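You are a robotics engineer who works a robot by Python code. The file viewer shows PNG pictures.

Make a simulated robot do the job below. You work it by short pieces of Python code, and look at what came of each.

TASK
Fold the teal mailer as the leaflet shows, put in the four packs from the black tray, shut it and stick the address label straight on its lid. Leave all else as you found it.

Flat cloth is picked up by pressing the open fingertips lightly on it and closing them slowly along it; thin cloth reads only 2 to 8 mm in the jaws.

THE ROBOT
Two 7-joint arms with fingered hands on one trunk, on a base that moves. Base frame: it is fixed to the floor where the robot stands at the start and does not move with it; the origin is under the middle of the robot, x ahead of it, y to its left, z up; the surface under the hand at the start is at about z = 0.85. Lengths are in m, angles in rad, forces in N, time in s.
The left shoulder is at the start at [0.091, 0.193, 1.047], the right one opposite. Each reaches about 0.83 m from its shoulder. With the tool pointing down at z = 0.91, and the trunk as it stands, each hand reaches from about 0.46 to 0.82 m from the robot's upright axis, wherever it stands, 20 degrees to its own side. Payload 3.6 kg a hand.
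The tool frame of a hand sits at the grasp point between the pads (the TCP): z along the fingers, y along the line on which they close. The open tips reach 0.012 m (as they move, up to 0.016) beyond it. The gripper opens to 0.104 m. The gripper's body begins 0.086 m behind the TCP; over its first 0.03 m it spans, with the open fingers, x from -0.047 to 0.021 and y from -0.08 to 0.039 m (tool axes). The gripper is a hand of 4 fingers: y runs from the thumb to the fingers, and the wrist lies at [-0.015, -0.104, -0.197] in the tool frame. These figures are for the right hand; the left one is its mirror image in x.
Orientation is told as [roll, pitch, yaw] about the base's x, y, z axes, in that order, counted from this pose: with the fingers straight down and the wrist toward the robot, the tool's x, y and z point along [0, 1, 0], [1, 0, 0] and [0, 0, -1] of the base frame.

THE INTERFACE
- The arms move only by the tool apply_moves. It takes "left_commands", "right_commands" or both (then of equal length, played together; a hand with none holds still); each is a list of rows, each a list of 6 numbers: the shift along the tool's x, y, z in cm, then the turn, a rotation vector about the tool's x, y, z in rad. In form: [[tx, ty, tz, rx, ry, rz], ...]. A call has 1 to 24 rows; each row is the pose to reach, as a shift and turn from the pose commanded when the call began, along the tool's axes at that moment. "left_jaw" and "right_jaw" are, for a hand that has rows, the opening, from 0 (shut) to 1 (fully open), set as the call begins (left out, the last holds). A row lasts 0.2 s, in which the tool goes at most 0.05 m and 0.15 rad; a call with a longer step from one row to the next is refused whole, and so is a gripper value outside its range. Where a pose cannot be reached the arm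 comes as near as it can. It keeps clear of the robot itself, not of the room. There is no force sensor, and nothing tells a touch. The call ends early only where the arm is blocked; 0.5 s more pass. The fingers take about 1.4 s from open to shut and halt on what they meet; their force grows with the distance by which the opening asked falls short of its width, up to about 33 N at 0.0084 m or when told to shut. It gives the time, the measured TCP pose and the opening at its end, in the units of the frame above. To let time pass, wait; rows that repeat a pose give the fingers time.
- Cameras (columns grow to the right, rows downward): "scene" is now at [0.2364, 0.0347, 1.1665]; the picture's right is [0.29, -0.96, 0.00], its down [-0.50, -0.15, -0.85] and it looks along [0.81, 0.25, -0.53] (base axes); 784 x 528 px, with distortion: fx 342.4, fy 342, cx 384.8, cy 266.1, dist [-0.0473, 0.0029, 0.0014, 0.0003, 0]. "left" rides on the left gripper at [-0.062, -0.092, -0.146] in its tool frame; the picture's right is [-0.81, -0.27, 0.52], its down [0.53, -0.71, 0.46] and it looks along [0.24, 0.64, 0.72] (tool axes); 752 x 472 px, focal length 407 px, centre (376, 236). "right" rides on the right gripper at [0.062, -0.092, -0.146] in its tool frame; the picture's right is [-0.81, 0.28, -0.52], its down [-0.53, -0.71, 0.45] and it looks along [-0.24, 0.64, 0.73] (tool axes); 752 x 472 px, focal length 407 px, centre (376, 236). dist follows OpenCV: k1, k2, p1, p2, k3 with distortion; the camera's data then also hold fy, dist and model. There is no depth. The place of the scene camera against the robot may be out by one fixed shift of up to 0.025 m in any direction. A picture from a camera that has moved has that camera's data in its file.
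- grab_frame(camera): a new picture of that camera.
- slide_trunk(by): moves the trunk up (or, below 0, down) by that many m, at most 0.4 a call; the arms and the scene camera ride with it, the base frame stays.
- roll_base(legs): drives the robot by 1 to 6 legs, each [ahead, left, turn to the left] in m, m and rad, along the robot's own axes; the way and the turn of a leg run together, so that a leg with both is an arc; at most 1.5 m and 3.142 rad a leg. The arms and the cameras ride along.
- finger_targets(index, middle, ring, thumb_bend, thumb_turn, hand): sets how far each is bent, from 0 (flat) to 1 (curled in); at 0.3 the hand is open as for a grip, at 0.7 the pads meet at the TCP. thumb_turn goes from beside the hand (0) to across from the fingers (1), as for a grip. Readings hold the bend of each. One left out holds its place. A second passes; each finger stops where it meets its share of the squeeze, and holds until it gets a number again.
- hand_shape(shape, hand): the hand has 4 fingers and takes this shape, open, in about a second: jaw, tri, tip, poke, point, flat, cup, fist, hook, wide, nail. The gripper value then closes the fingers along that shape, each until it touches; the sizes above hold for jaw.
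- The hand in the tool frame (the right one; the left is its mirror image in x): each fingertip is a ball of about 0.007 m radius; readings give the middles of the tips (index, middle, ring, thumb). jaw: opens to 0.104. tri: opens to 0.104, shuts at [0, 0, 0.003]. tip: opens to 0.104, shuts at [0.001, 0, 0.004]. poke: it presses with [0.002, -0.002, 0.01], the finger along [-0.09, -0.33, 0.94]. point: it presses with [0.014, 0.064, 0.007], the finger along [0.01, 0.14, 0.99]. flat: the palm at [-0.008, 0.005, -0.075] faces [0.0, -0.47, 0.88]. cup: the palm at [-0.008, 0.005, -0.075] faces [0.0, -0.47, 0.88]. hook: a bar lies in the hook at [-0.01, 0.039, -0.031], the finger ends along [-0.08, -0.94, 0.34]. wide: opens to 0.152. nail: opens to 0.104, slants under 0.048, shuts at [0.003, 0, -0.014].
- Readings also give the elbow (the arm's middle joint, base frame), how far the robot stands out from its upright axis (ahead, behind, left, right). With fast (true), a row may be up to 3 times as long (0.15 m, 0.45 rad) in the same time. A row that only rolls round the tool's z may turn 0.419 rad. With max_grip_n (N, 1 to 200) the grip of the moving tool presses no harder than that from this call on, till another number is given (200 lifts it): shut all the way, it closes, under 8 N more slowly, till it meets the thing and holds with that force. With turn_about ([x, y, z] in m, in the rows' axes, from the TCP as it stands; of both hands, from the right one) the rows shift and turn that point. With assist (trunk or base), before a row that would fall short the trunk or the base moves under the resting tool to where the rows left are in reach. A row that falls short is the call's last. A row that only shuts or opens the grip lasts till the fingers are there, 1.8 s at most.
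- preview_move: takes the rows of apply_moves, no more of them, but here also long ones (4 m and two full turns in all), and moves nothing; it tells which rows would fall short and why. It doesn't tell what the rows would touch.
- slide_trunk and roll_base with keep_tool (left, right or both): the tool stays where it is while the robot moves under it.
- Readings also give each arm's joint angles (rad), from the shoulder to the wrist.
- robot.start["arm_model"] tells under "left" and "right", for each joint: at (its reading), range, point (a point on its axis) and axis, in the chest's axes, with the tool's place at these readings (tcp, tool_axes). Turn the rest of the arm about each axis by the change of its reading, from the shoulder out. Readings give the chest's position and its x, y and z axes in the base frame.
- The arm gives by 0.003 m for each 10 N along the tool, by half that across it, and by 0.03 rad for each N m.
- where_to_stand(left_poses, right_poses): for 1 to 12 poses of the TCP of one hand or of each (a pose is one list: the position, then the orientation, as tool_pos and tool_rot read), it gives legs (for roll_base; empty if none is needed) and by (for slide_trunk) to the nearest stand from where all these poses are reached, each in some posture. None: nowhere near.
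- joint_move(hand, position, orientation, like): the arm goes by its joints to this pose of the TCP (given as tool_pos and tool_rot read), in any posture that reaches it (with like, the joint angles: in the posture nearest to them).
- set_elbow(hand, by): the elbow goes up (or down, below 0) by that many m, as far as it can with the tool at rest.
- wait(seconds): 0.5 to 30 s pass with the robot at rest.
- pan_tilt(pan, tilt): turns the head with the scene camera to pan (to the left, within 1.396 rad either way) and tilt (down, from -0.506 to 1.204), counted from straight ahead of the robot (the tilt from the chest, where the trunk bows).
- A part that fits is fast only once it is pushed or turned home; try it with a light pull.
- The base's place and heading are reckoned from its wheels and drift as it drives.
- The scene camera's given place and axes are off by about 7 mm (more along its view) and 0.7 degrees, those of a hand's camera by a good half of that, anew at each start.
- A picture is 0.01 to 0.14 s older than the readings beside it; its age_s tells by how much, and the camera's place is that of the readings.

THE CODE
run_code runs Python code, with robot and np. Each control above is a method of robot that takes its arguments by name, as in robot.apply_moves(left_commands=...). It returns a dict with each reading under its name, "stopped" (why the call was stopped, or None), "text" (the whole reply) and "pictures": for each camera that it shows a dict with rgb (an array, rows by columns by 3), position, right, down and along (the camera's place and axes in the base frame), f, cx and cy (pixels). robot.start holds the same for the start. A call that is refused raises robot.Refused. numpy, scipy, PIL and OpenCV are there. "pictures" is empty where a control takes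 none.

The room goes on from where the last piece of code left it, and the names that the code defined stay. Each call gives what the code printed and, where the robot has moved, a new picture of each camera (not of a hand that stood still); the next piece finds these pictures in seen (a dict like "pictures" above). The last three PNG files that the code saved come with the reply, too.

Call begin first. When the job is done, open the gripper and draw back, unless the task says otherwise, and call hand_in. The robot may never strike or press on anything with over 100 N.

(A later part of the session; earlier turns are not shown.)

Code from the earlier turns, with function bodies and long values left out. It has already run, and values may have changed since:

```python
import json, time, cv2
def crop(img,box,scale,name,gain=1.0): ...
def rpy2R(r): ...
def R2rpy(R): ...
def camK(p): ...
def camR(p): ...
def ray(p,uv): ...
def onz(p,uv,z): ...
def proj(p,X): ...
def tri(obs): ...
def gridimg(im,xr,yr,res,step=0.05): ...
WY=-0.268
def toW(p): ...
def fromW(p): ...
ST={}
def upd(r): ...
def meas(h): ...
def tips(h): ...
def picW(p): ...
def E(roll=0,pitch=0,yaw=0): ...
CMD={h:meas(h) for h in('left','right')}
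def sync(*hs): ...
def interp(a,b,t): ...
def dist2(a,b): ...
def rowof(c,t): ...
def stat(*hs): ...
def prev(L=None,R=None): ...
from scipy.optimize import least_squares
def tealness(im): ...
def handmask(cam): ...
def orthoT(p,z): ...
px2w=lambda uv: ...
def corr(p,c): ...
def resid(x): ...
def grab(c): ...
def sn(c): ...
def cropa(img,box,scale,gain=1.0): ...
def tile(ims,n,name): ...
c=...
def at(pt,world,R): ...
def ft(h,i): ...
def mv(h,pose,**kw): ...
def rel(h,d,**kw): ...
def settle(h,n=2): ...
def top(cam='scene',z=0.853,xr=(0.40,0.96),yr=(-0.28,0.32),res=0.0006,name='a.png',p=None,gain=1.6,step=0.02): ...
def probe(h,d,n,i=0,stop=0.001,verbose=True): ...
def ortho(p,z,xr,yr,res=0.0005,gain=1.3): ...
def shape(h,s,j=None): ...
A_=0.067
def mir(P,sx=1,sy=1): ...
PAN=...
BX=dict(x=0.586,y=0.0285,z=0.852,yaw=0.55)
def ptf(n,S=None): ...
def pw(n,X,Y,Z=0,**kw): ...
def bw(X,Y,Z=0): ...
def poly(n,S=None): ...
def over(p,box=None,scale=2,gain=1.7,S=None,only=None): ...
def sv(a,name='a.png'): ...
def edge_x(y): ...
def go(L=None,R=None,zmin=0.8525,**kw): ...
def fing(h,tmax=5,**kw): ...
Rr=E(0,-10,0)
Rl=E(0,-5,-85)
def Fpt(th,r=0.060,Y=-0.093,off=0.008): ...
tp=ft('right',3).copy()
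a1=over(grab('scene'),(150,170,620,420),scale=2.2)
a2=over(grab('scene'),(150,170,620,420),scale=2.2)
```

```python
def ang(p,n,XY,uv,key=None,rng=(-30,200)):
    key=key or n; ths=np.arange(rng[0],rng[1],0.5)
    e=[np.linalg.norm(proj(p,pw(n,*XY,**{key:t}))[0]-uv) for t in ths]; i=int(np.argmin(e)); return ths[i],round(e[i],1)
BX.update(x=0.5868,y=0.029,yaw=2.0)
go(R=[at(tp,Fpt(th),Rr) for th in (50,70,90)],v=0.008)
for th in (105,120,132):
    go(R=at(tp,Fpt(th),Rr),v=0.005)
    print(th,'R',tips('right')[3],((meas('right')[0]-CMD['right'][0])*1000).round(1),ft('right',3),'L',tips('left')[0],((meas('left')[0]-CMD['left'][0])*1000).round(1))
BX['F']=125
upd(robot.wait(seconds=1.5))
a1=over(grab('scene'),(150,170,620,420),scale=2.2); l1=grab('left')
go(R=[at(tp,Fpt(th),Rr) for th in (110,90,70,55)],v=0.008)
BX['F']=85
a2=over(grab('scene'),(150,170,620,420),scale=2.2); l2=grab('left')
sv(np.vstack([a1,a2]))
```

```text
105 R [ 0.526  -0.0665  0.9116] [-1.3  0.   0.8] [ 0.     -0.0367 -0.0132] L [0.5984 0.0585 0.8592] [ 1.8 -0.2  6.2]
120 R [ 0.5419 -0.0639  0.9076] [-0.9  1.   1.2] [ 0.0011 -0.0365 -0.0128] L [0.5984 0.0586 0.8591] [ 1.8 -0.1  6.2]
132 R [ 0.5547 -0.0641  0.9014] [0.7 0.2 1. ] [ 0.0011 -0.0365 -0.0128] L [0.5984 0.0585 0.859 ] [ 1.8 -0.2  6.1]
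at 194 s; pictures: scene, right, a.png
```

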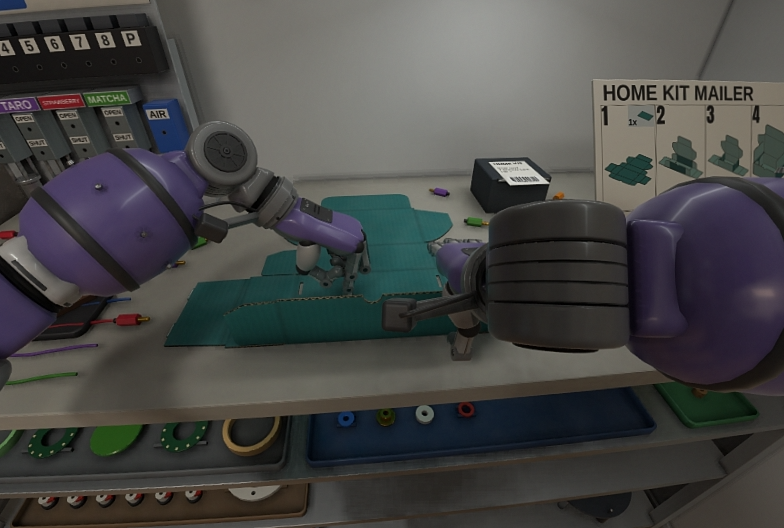

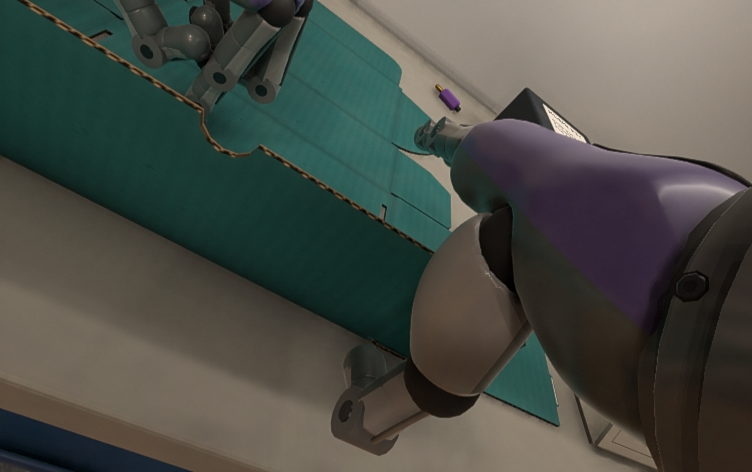

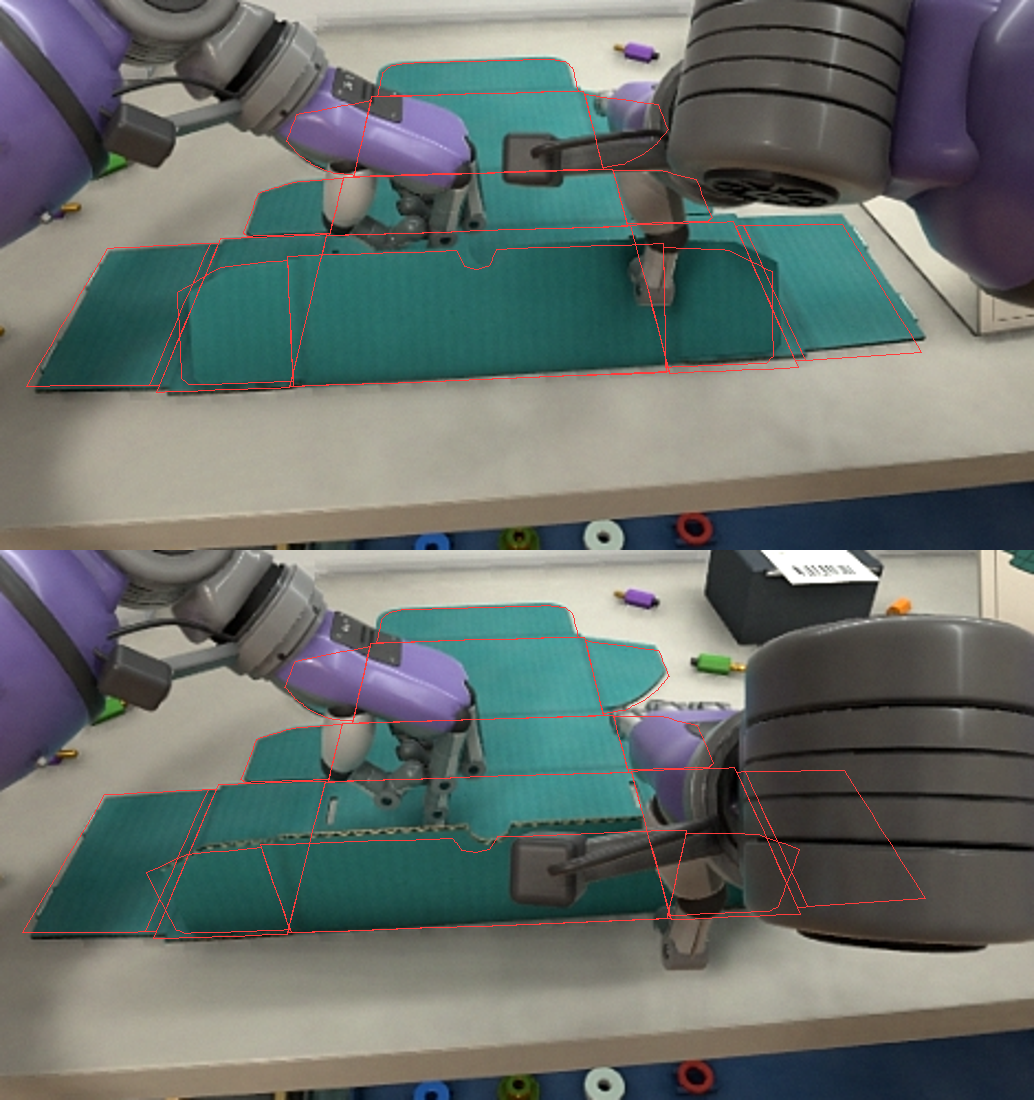

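```python
from scipy.ndimage import map_coordinates
def teal2(rgb):
    f=cv2.GaussianBlur(rgb.astype(np.float32),(0,0),0.6)+3; return ((f[...,1]+f[...,2])/2-f[...,0])/(f.mean(-1)+12)
def silh(p,S):
    H,Wd=p['rgb'].shape[:2]; m=np.zeros((H,Wd),np.uint8)
    for n in PAN:
        P=poly(n,S); c=(P-p['position'])@camR(p).T
        if (c[:,2]<0.03).any() or (np.hypot(c[:,0],c[:,1])>2.2*c[:,2]).any():
            continue
        cv2.fillPoly(m,[np.round(proj(p,P)*16).astype(np.int32)],1,shift=4)
    return cv2.morphologyEx(m,cv2.MORPH_CLOSE,np.ones((5,5)))
def fit(pics,keys=('x','y','yaw'),clicks=(),rad=(10,6,3),only=None,quiet=False):
    S=dict(BX); sc_=np.array([0.001 if k in'xyz' else 1. for k in keys]); x=np.array([S[k] for k in keys])/sc_; x00=x.copy()
    Ts=[teal2(p['rgb']) for p in pics]
    for R_ in rad:
        M=[]
        for p,T in zip(pics,Ts):
            m=silh(p,S); H,Wd=m.shape
            for n in (only or PAN):
                P2=np.array(PAN[n][3]); Rm,t=ptf(n,S); L_=[];N_=[];U_=[]
                for a,b in zip(P2,np.roll(P2,-1,0)):
                    k=max(1,int(np.linalg.norm(b-a)/0.006))
                    for s in (np.arange(k)+0.5)/k:
                        l=np.r_[a+(b-a)*s,0]; X=np.array([Rm@l+t,Rm@(l+np.r_[(b-a)/np.linalg.norm(b-a)*0.001,0])+t])
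                        c=(X[0]-p['position'])@camR(p).T
                        if c[2]<0.03 or np.hypot(c[0],c[1])>1.6*c[2]: continue
                        uv=proj(p,X); u=uv[0]
                        if not(R_+4<u[0]<Wd-R_-5 and R_+4<u[1]<H-R_-5): continue
                        d=uv[1]-u; nn=np.array([-d[1],d[0]])/np.linalg.norm(d)
                        i1=m[tuple(np.round(u+3*nn).astype(int)[::-1])]; i2=m[tuple(np.round(u-3*nn).astype(int)[::-1])]
                        if i1==i2: continue
                        if i1: nn=-nn
                        ss=np.arange(-R_-2,R_+2.1,0.5); pr=map_coordinates(T,[u[1]+ss*nn[1],u[0]+ss*nn[0]],order=1)
                        g=pr[:-6]-pr[6:]; j=int(np.argmax(g))
                        if g[j]<0.2 or j in(0,len(g)-1) or pr[j+6]>0.2: continue
                        seg=pr[j:j+7]; mid=(seg[0]+seg[-1])/2; q=np.argmax(seg<mid); s0=ss[j+q-1]+0.5*(seg[q-1]-mid)/(seg[q-1]-seg[q]+1e-9)
                        L_.append(l);N_.append(nn);U_.append(u+s0*nn)
                if L_: M.append((p,n,np.array(L_),np.array(N_),np.array(U_)))
        def f(x):
            S2=dict(S); S2.update(zip(keys,x*sc_)); e=[(x-x00)*0.02]
            for p,n,L_,N_,U_ in M:
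                Rm,t=ptf(n,S2); e.append(((proj(p,L_@Rm.T+t)-U_)*N_).sum(1))
            for p,n,XY,uv in clicks:
                Rm,t=ptf(n,S2); e.append(2*(proj(p,Rm@np.r_[XY,0]+t)[0]-uv))
            return np.concatenate(e)
        so=least_squares(f,x,loss='soft_l1',f_scale=1.0,diff_step=None); x=so.x; S.update(zip(keys,x*sc_))
    BX.update(S)
    if not quiet: print('fit',{k:round(float(BX[k]),4 if k in'xyz' else 1) for k in keys},'n',len(so.fun),'med px %.2f'%np.median(np.abs(so.fun)))
go(L=(CMD['left'][0]+[0,0,0.11],None),R=(CMD['right'][0]+[-0.01,0,0.11],None))
sync()
go(L=([0.56,0.24,1.0],E(0,0,-30)),R=([0.48,-0.16,1.02],E(0,0,20)))
r=upd(robot.roll_base(legs=[[0.07,0,0]])); print(r['stopped'],toW(ST['robot x, y, heading'][:2]+[0]),ST['robot x, y, heading'][2]-WY); sync()
shape('left','nail',0.45); shape('right','poke')
upd(robot.pan_tilt(pan=0,tilt=0.75))
ps=[grab(c) for c in('scene','left','right')]
BX['F']=90; fit(ps,('x','y','yaw','F'))
sv(over(ps[0],(130,130,660,400),scale=2.6))
```

```text
None [0.0665 0.0042 0.    ] 0.0010000000000000009
left nail [0.61, 0.93, 0.95, 0.39, 1.0] [[-0.0012, 0.0304, -0.0142], [0.0093, -0.0046, -0.0479], [0.0252, -0.0076, -0.055], [-0.0006, -0.0305, -0.0135]]
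right poke [0.74, 0.93, 0.95, 1.0, 0.86] [[0.004, -0.0084, -0.0014], [-0.0089, -0.003, -0.047], [-0.0243, -0.0075, -0.0548], [0.0159, 0.0088, -0.0395]]
fit {'x': 0.5907, 'y': 0.0235, 'yaw': 3.7, 'F': 61.1} n 708 med px 0.50
at 206 s; pictures: scene, right, left, a.png
```

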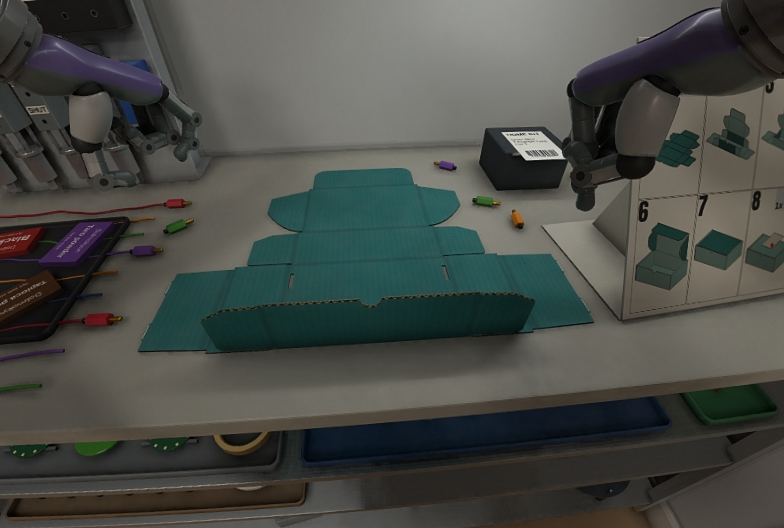

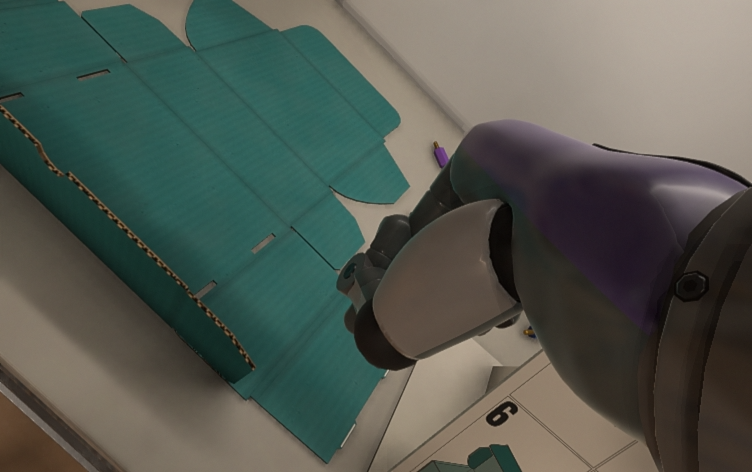

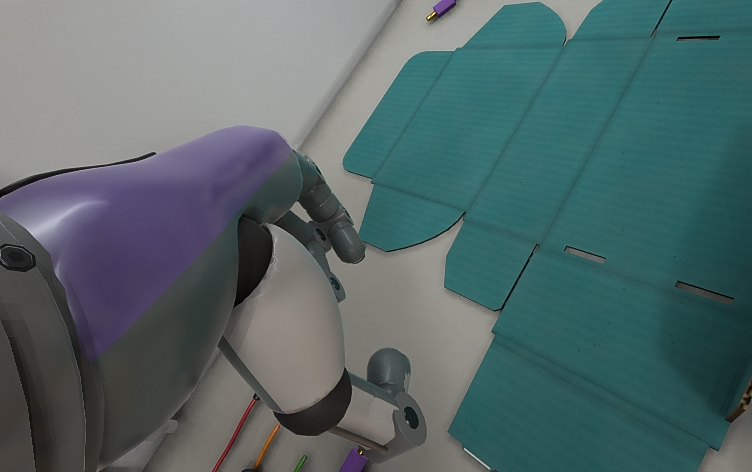

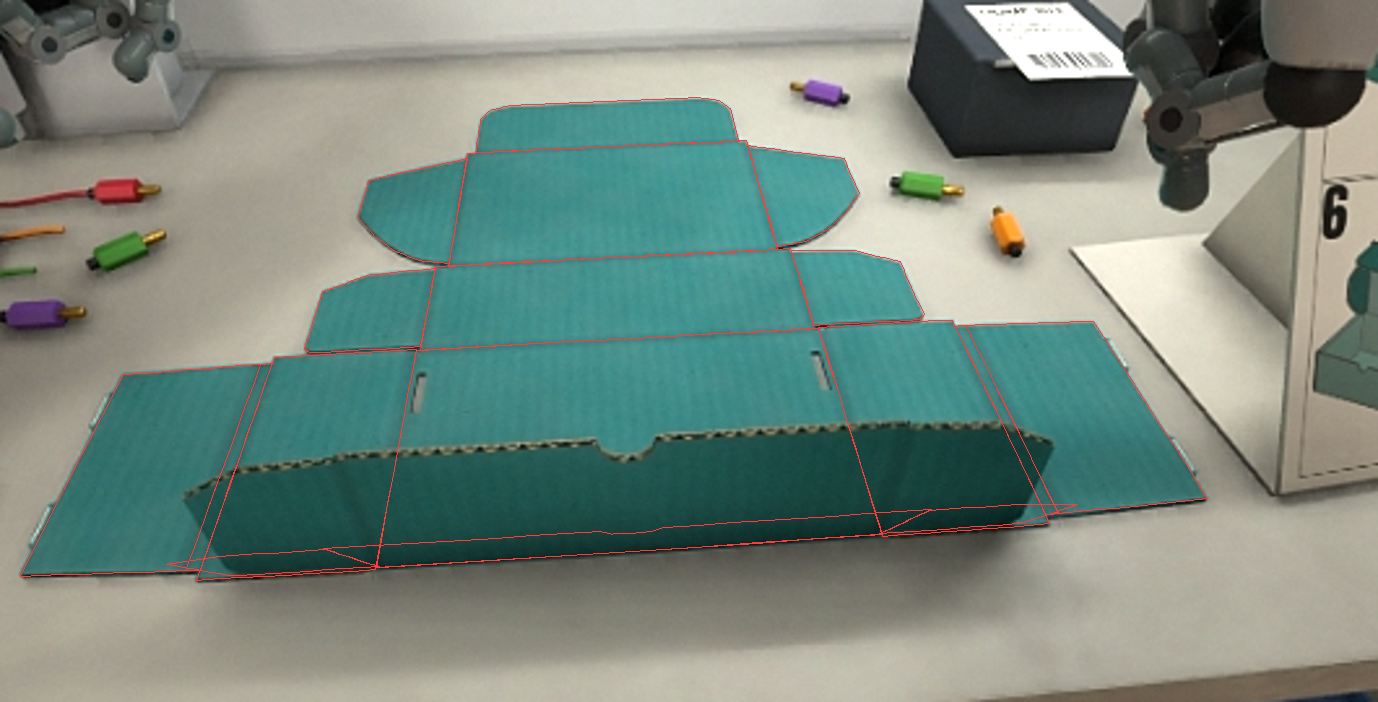

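```python
def zp(u,v,box,scale): return np.array([box[0]+u/scale-0.5,box[1]+v/scale-0.5])
print(ang(ps[0],'F',(-.14,.011),zp(597,441,(130,130),2.6)))
BX['F']=ang(ps[0],'F',(-.14,.011),zp(597,441,(130,130),2.6))[0]
def shape(h,s,j=None,via=None):
    if via: shape(h,via)
    upd(robot.hand_shape(shape=s,hand=h))
    if j is not None: go(**{('L' if h=='left' else 'R'):(None,None),('lj' if h=='left' else 'rj'):j},hold=3)
    last=None
    for i in range(8):
        b=np.array(ST[h+'_bend'])
        if last is not None and np.abs(b-last).max()<0.015: break
        last=b; upd(robot.wait(seconds=0.5))
    print(h,s,ST[h+'_bend'],ST[h+'_fingertips'])
shape('right','poke',via='point')
sync()
Rh=E(0,-5,85)
go(R=[at(ft('right',0),bw(-0.012,-0.06,0.12),Rh),at(ft('right',0),bw(-0.012,-0.06,0.02),Rh)]); settle('right')
go(R=at(ft('right',0),bw(-0.012,-0.06,0.002),Rh),v=0.005); stat('right'); print(tips('right')[0])
Rl=E(0,7,5)
prev(L=at(ft('left',0),bw(0.268,0.135,0.02),Rl))
```

```text
(np.float64(88.5), np.float64(0.2))
right point [0.29, 1.0, 1.0, 0.99, 0.87] [[0.0137, 0.0629, -0.0002], [-0.0103, -0.0072, -0.057], [-0.024, -0.0103, -0.0631], [0.0161, 0.0313, -0.0277]]
right poke [0.71, 0.93, 0.95, 1.0, 1.0] [[0.0023, 0.0014, 0.0034], [-0.0094, -0.0034, -0.0472], [-0.0245, -0.0073, -0.0551], [0.0061, -0.003, -0.0416]]
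right pos [ 0.5842 -0.0387  0.863 ] rpy [-0.1 -5.5 85.4] err mm [-0.5  0.3  5.7] deg 0.6 gap 0.0 bend [0.71, 0.93, 0.95, 1.0, 1.0] q [1.908, 0.723, -1.234, 1.726, 1.787, -1.119, -0.597]
[ 0.5821 -0.0368  0.8597]
every row is in reach
left fingertips at the last pose, as now bent (base frame): [[0.926, 0.299, 0.872], [0.899, 0.314, 0.909], [0.9, 0.33, 0.918], [0.866, 0.309, 0.88]]
at 218 s; pictures: scene, right
```

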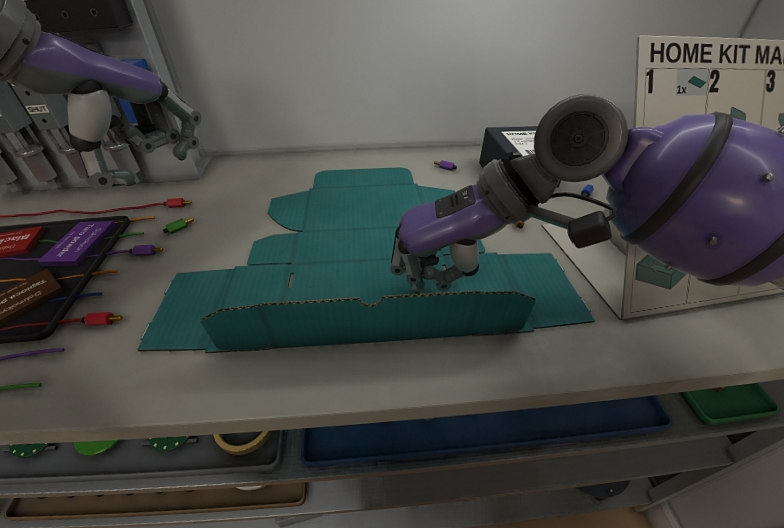

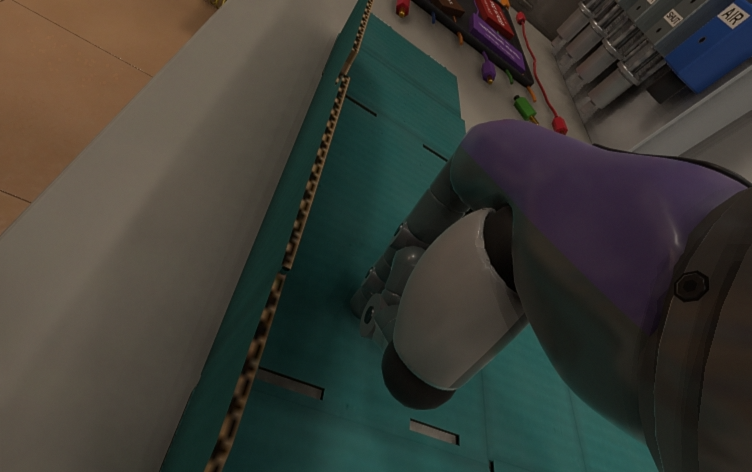

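```python
go(L=[at(ft('left',0),bw(0.268,0.135,0.08),Rl),at(ft('left',0),bw(0.268,0.135,0.014),Rl)]); settle('left'); stat('left'); print(tips('left'))
probe('left',[0,0,-0.0012],10,i=0,stop=0.0009)
p=grab('left'); sv(over(p,(220,100,620,400),scale=2.5))
```

```text
left pos [0.8194 0.174  0.8557] rpy [0.3 6.9 5. ] err mm [1.8 0.1 0.1] deg 0.3 gap 0.0461 bend [0.61, 0.93, 0.95, 0.39, 1.0] q [2.094, 0.311, -1.335, 0.719, 1.105, -1.19, 0.515]
[[0.8512 0.1755 0.8662]
 [0.8198 0.1831 0.9039]
 [0.817  0.1988 0.9111]
 [0.7909 0.1708 0.8728]]
0 tip [0.8505 0.1754 0.865 ] defl [0. 0. 0.] arm [1.1 0.1 0.2]
1 tip [0.8496 0.1753 0.8646] defl [0. 0. 0.] arm [ 0.1 -0.1  1. ]
2 tip [0.8504 0.1758 0.8629] defl [0. 0. 0.] arm [1.  0.5 0.5]
3 tip [0.8502 0.1763 0.8619] defl [0. 0. 0.] arm [0.7 0.9 0.7]
4 tip [0.8496 0.1764 0.8616] defl [0. 0. 0.] arm [0.2 1.1 1.5]
5 tip [0.8487 0.1752 0.8591] defl [0. 0. 0.] arm [-0.8 -0.2  0.3]
6 tip [0.85   0.1766 0.8579] defl [0. 0. 0.] arm [0.6 1.2 0.3]
7 tip [0.8496 0.1752 0.8568] defl [0. 0. 0.] arm [ 0.2 -0.1  0.3]
8 tip [0.8501 0.1745 0.8578] defl [-0.6 -0.8 -0.7] arm [ 1.4 -0.2  1.7]
at 227 s; pictures: scene, left, a.png
```

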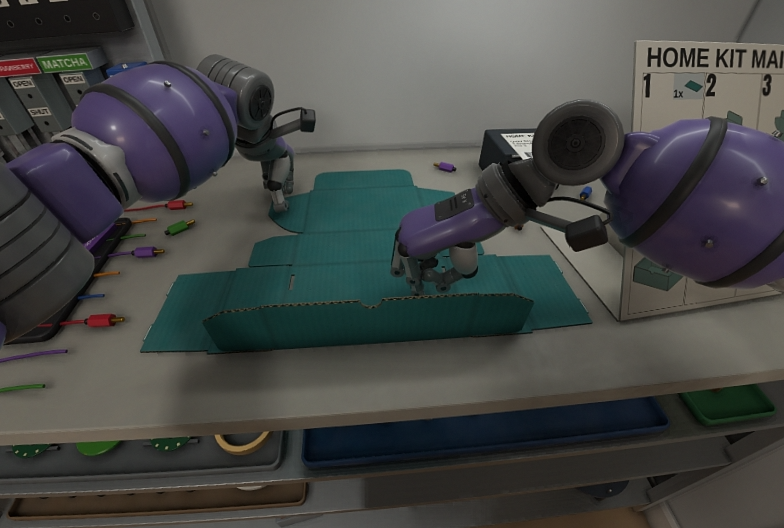

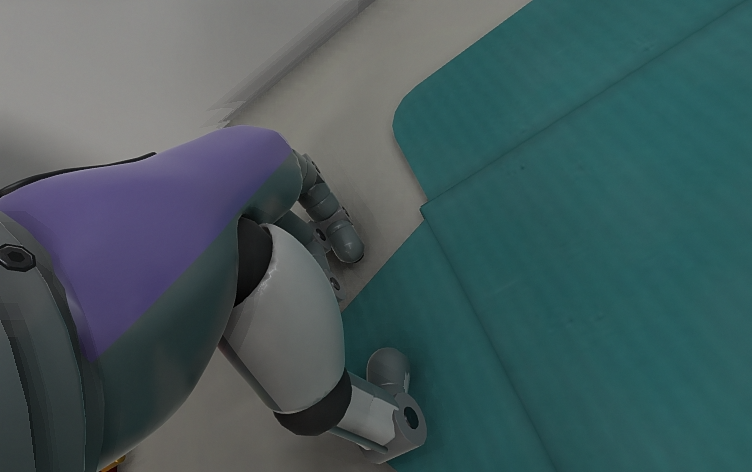

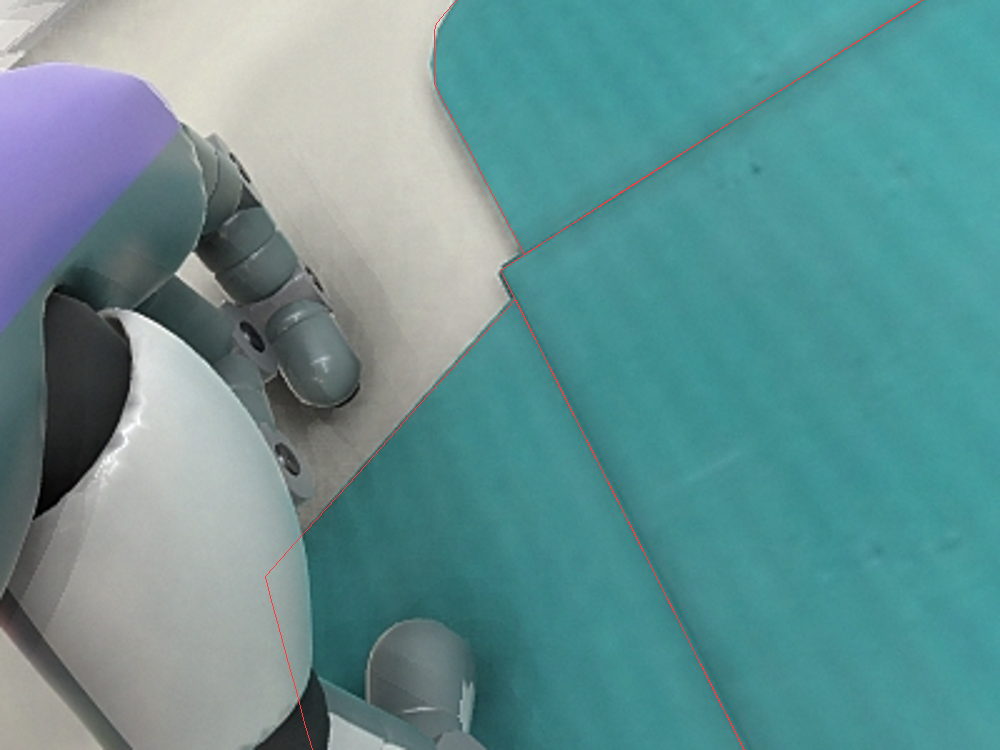

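```python
rel('left',[0,0,0.03])
fing('left',thumb_turn=0.55)
print(tips('left'))
p=grab('scene'); sv(over(p,(150,40,450,280),scale=3))
```

```text
left [0.61, 0.93, 0.95, 0.39, 0.54] [[-0.0011, 0.0313, -0.0146], [0.0093, -0.0046, -0.0479], [0.0252, -0.0068, -0.0549], [-0.0603, -0.0276, -0.0337]]
[[0.8498 0.1756 0.8853]
 [0.8174 0.1829 0.9228]
 [0.8148 0.1986 0.9301]
 [0.799  0.1116 0.9109]]
at 230 s; pictures: scene, left, a.png
```

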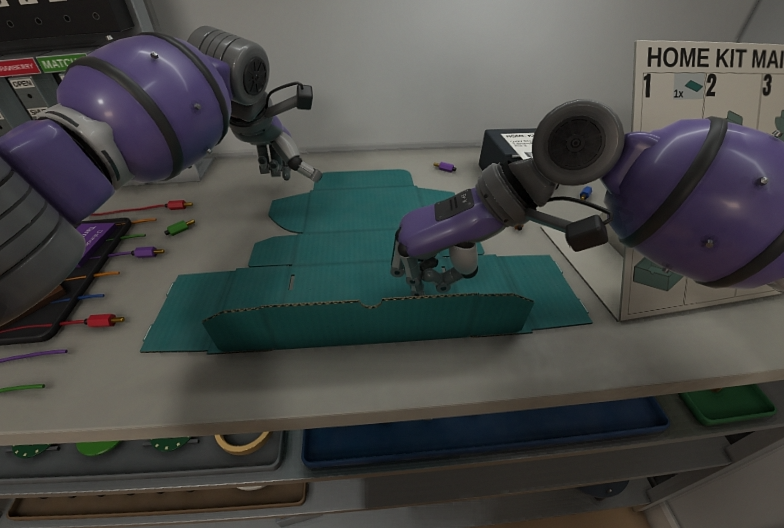

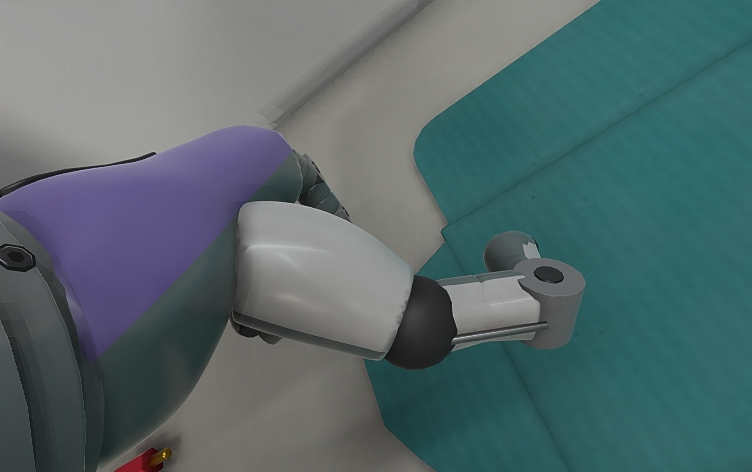

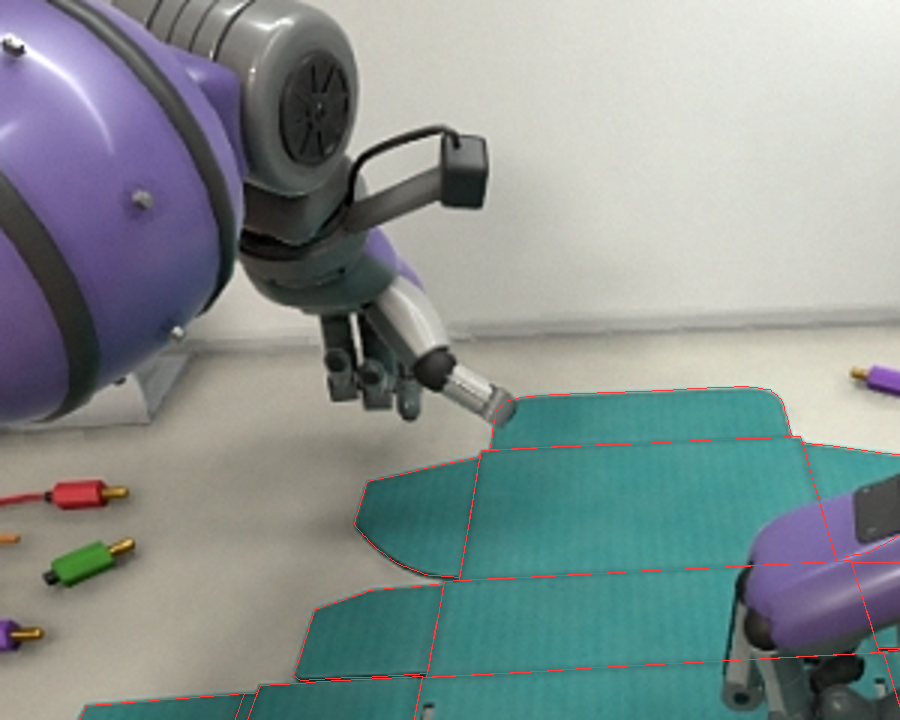

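```python
rel('left',[0,0,-0.024]); rel('left',[0,0,-0.0055],v=0.003); print(tips('left')[0],ft('left',0))
f0=ft('left',0)
for k in range(8):
    rel('left',[-0.003,-0.0003,0]); e=meas('left')[0]-CMD['left'][0]; df=ft('left',0)-f0
    print(tips('left')[0],(e*1000).round(1),(df*1000).round(1))
    if e[0]+df[1]>0.005: break
a1=over(grab('left'),(220,100,620,400),scale=2); a2=over(grab('scene'),(200,120,400,270),scale=4); sv(np.hstack([a1,a2]))
```

```text
[0.8497 0.1742 0.8575] [-0.001   0.0297 -0.0149]
[0.848  0.1739 0.8563] [ 1.5 -1.   0.3] [-0.3  0.8  0.6]
[0.8447 0.1752 0.8579] [1.2 0.5 1.9] [-0.3  0.8  0.6]
[0.8419 0.1744 0.8582] [1.4 0.1 2.2] [-0.3  0.8  0.6]
[0.8394 0.1738 0.8582] [ 1.9 -0.3  2.2] [-0.3  0.8  0.6]
[0.8366 0.1744 0.8569] [ 1.6 -0.3  1.4] [0.6 1.4 1. ]
[0.8364 0.1732 0.8575] [ 2.6 -0.2  2. ] [-0.5  3.1  0.9]
at 235 s; pictures: scene, left, a.png
```

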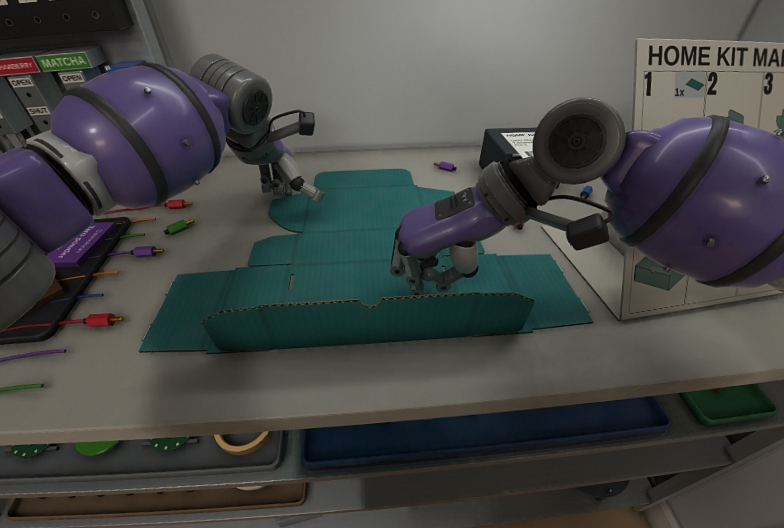

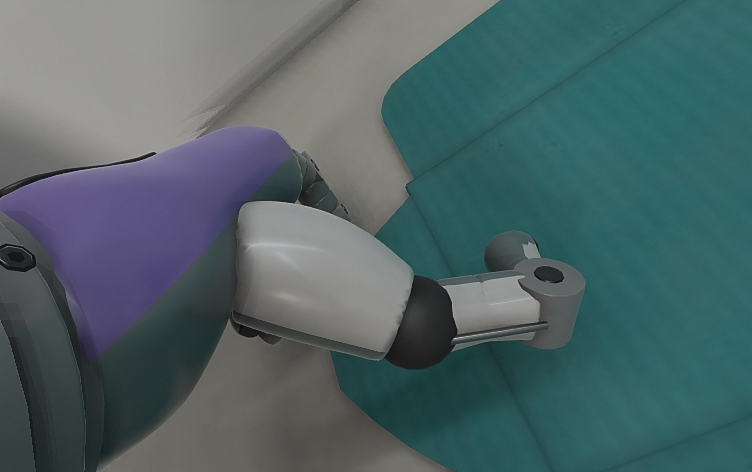

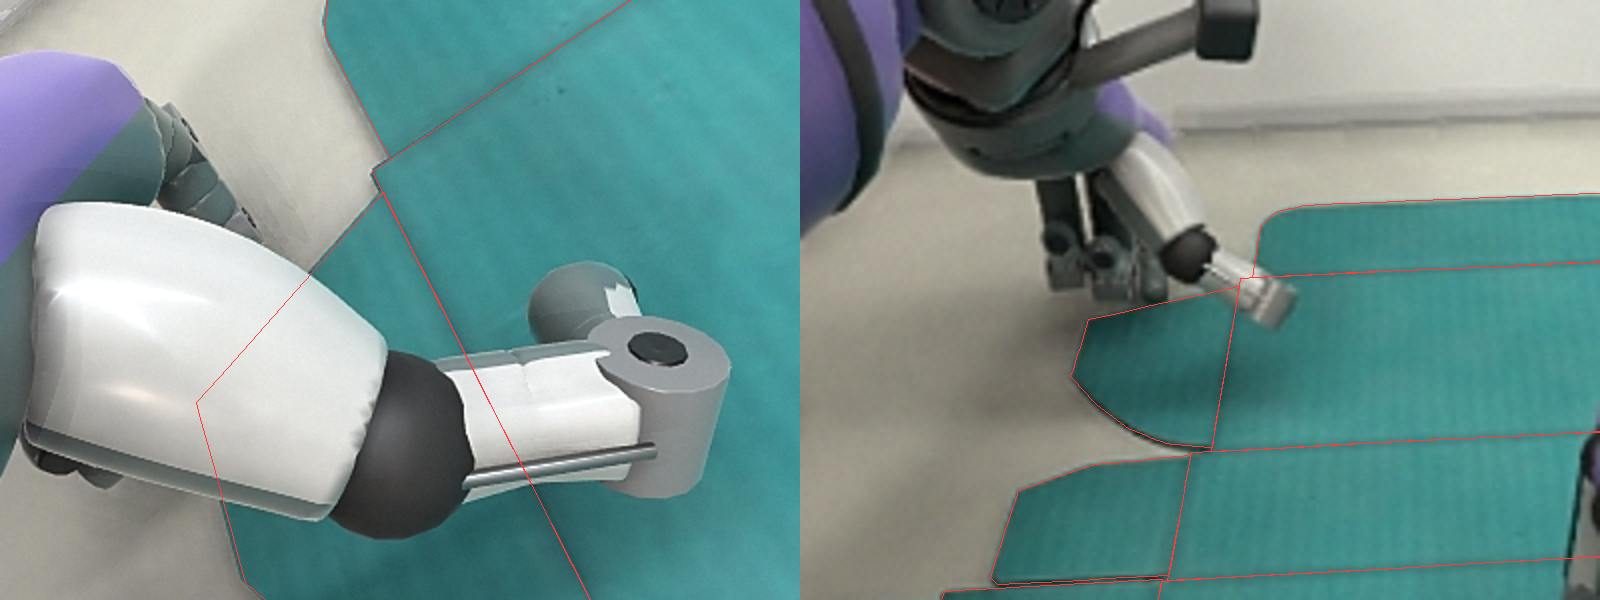

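```python
ims=[]
for k in range(4):
    rel('left',[-0.0008,0,0.004],v=0.002); e=meas('left')[0]-CMD['left'][0]; df=ft('left',0)-f0
    print(tips('left')[0],(e*1000).round(1),(df*1000).round(1))
    ims.append(over(grab('scene'),(230,140,400,250),scale=4.5))
tile(ims,2,'a.png')
```

```text
[0.8348 0.1743 0.8569] [ 1.7  0.6 -1.4] [-0.3  3.4  1.9]
[0.8345 0.177  0.8613] [ 0.7  1.4 -0.5] [1.4 5.  2.1]
[0.8351 0.1765 0.8646] [ 2.1  0.9 -1.2] [1.4 5.  2.1]
[0.8322 0.1773 0.8686] [ 0.1  1.6 -1.2] [1.4 5.  2.1]
at 239 s; pictures: scene, left, a.png
```

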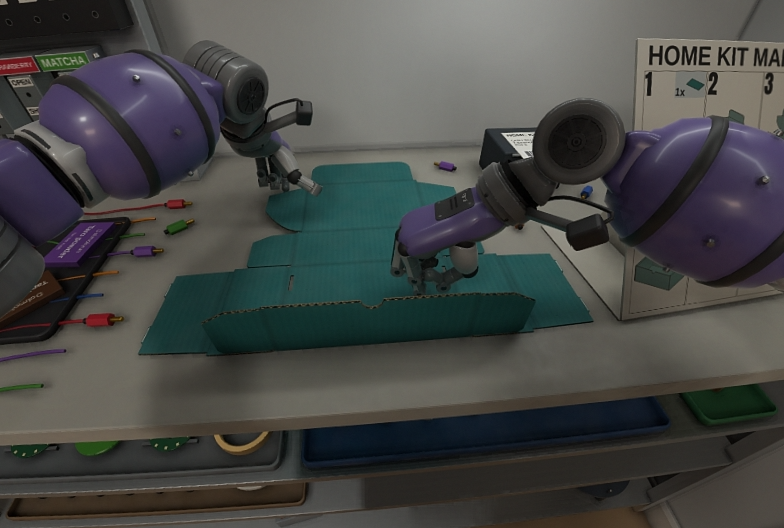

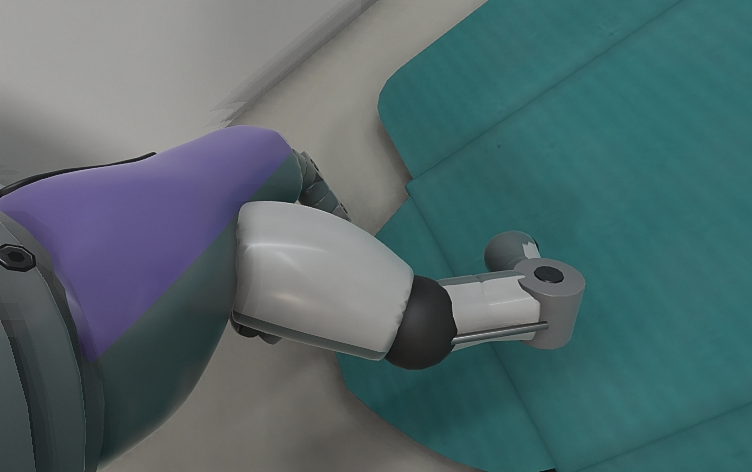

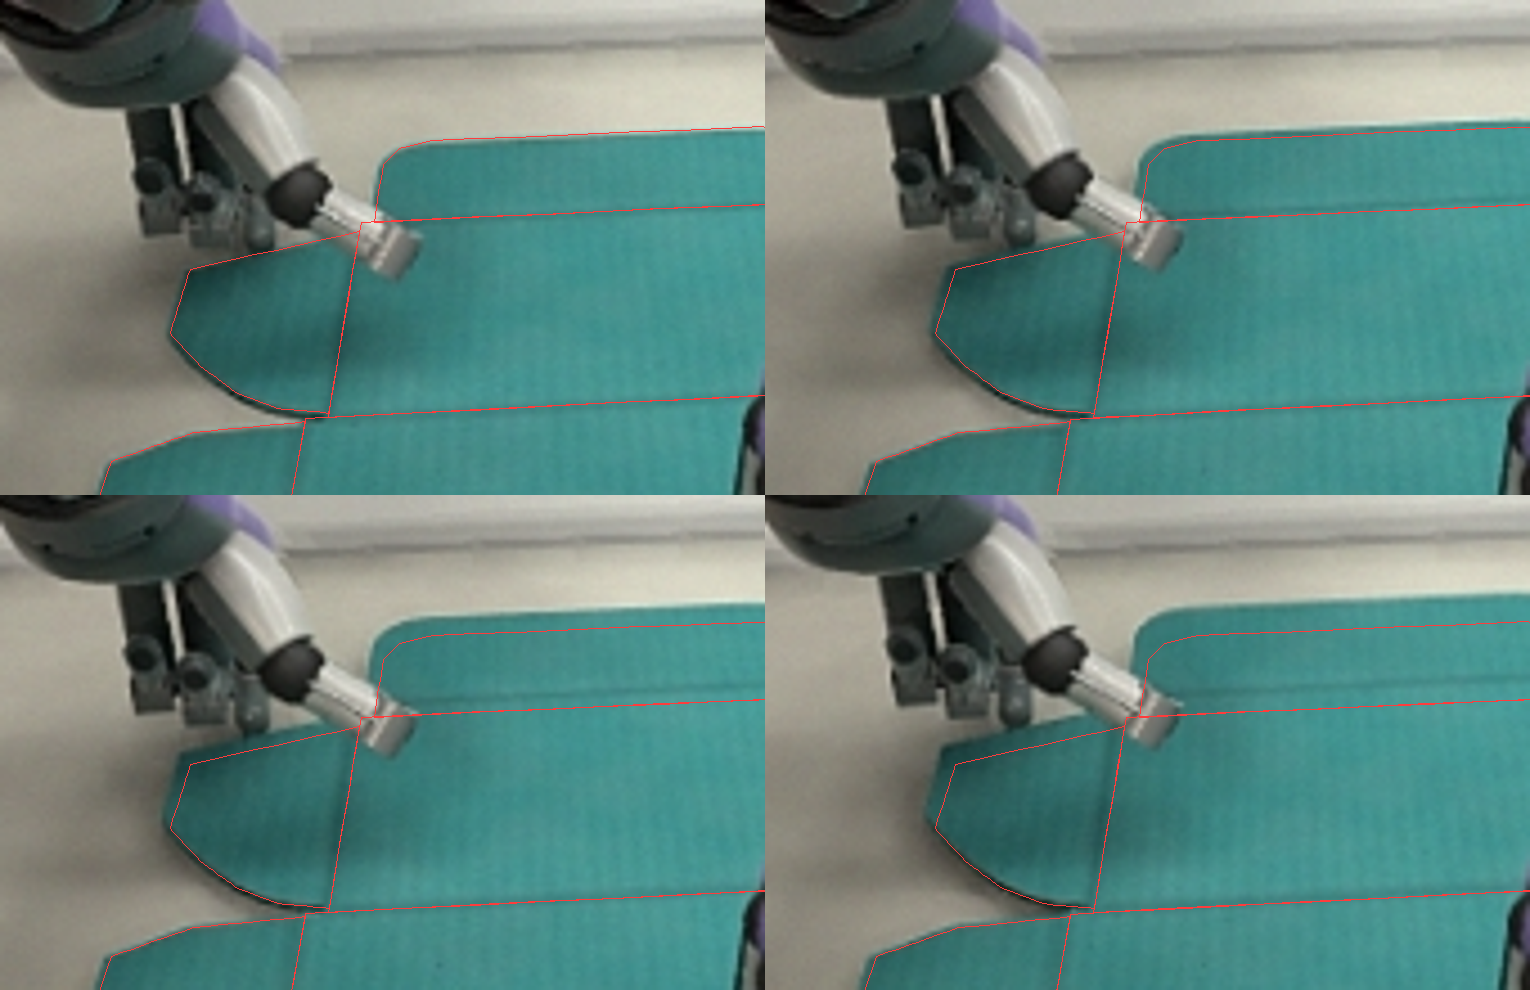

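```python
BX['yaw']=4.2
tpL=ft('left',0).copy(); Rb,tb=ptf('base')
c0=(CMD['left'][0]+CMD['left'][1]@tpL-tb)@Rb; print(c0)
r0=np.hypot(c0[0]-A_,c0[2]); a0=np.degrees(np.arctan2(c0[2],c0[0]-A_)); print(r0,a0)
def Bpt(a,r,Y): return bw(A_+r*np.cos(np.radians(a)),Y,r*np.sin(np.radians(a)))
rB=lambda a: r0-0.016*(a-a0)/80
ims=[]
for a1_,a2_ in((a0,18),(18,33),(33,50)):
    go(L=[at(tpL,Bpt(a,rB(a),c0[1]),Rl) for a in np.linspace(a1_,a2_,4)[1:]],v=0.008)
    print(a2_,tips('left')[0],((meas('left')[0]-CMD['left'][0])*1000).round(1),((ft('left',0)-f0)*1000).round(1),'R',((meas('right')[0]-CMD['right'][0])*1000).round(1))
    ims.append(cropa(grab('scene')['rgb'],(130,0,600,370),1.1,1.7))
tile(ims,3,'a.png')
```

```text
[0.252  0.134  0.0178]
0.18584515412552632 5.491925094298297
18 [0.8239 0.1761 0.9083] [ 1.2  2.5 -0.9] [-0.1  5.9  1.5] R [-1.6  1.6  6. ]
33 [0.794  0.1704 0.9511] [-0.4 -1.  -0.6] [0.  0.5 1.2] R [-1.   0.6  6.7]
50 [0.7575 0.168  0.9895] [ 0.6 -0.5  0.4] [0.  0.5 1.2] R [-1.   1.8  4.7]
at 245 s; pictures: scene, left, a.png
```

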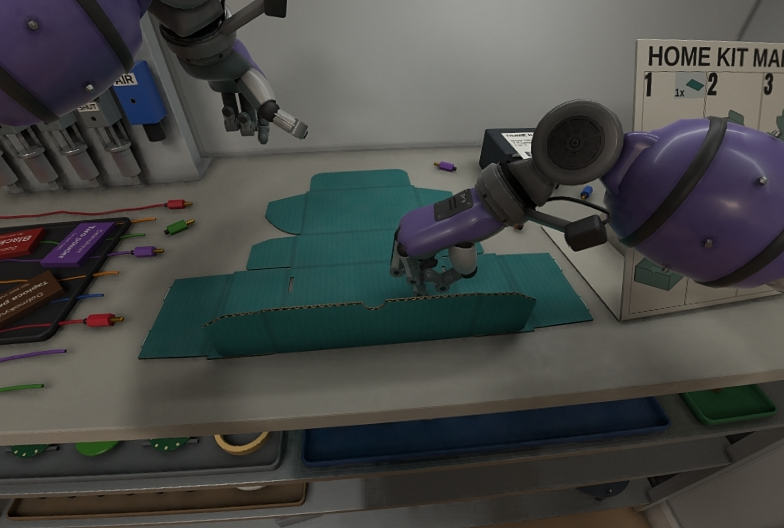

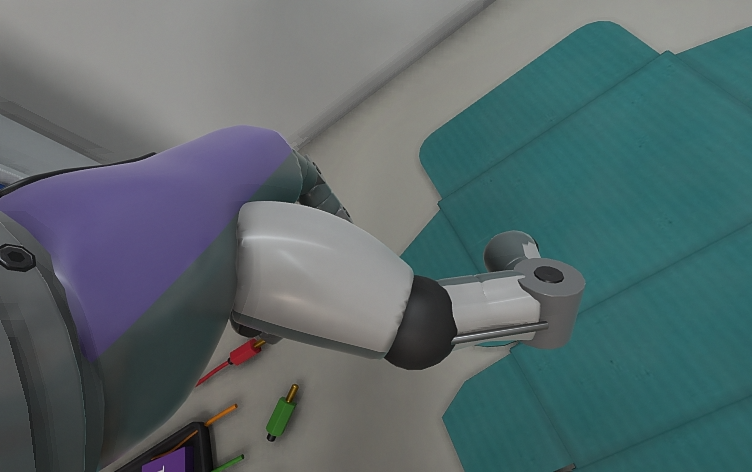

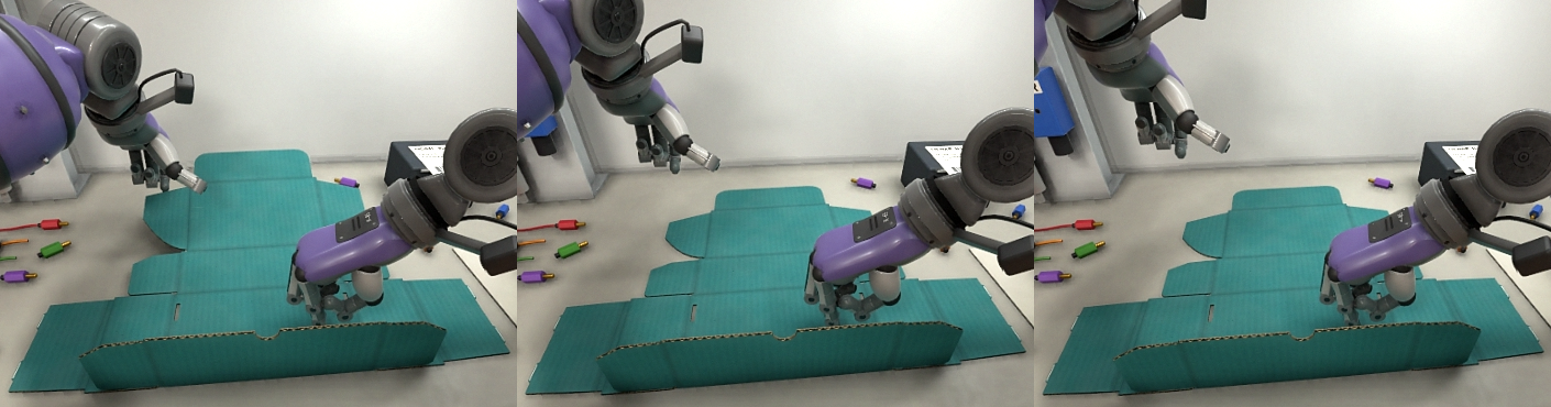

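```python
go(L=([0.60,0.22,1.04],E(0,0,-75)))
shape('left','hook')
ims=[];HK={}
for j in [1.0,0.85,0.7,0.55,0.4,0.25]:
    go(L=(None,None),lj=j,hold=4); upd(robot.wait(seconds=0.5))
    print(j,ST['left_finger_gap'],ST['left_bend'],ST['left_fingertips']); HK[j]=np.array(ST['left_fingertips'])
    p=grab('scene'); c=proj(p,tips('left')[0]+[0,0.02,0.025])[0].astype(int) if j==1 else c
    ims.append(cropa(p['rgb'],(c[0]-75,c[1]-55,c[0]+55,c[1]+55),4,2.0))
tile(ims,3,'a.png')
```

```text
left hook [0.6, 0.53, 0.58, 0.78, 0.13] [[-0.0077, 0.0324, -0.0157], [0.0097, 0.0365, -0.0101], [0.0281, 0.0309, -0.0168], [-0.0489, 0.0483, -0.0418]]
1.0 0.0398 [0.6, 0.53, 0.58, 0.78, 0.13] [[-0.0077, 0.0324, -0.0157], [0.0097, 0.0365, -0.0101], [0.0281, 0.0309, -0.0168], [-0.0489, 0.0483, -0.0418]]
0.85 0.0342 [0.71, 0.64, 0.69, 0.78, 0.14] [[-0.008, 0.0247, -0.0202], [0.0101, 0.0272, -0.0156], [0.0278, 0.0232, -0.0204], [-0.0489, 0.0483, -0.0418]]
0.7 0.0277 [0.75, 0.73, 0.74, 0.76, 0.13] [[-0.0075, 0.0181, -0.025], [0.011, 0.0211, -0.0201], [0.0278, 0.0152, -0.0257], [-0.0489, 0.0481, -0.0417]]
0.55 0.0219 [0.79, 0.77, 0.78, 0.74, 0.13] [[-0.0084, 0.0119, -0.0309], [0.0103, 0.0146, -0.0273], [0.0278, 0.0106, -0.0323], [-0.0503, 0.0478, -0.0409]]
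0.4 0.0165 [0.83, 0.81, 0.82, 0.75, 0.13] [[-0.008, 0.0091, -0.0367], [0.01, 0.0098, -0.033], [0.0271, 0.0048, -0.0389], [-0.0492, 0.0487, -0.0423]]
0.25 0.01 [0.88, 0.86, 0.87, 0.77, 0.14] [[-0.0081, 0.0062, -0.0436], [0.0102, 0.006, -0.0406], [0.0276, 0.0028, -0.0448], [-0.0493, 0.0481, -0.0407]]
at 264 s; pictures: scene, left, a.png
```

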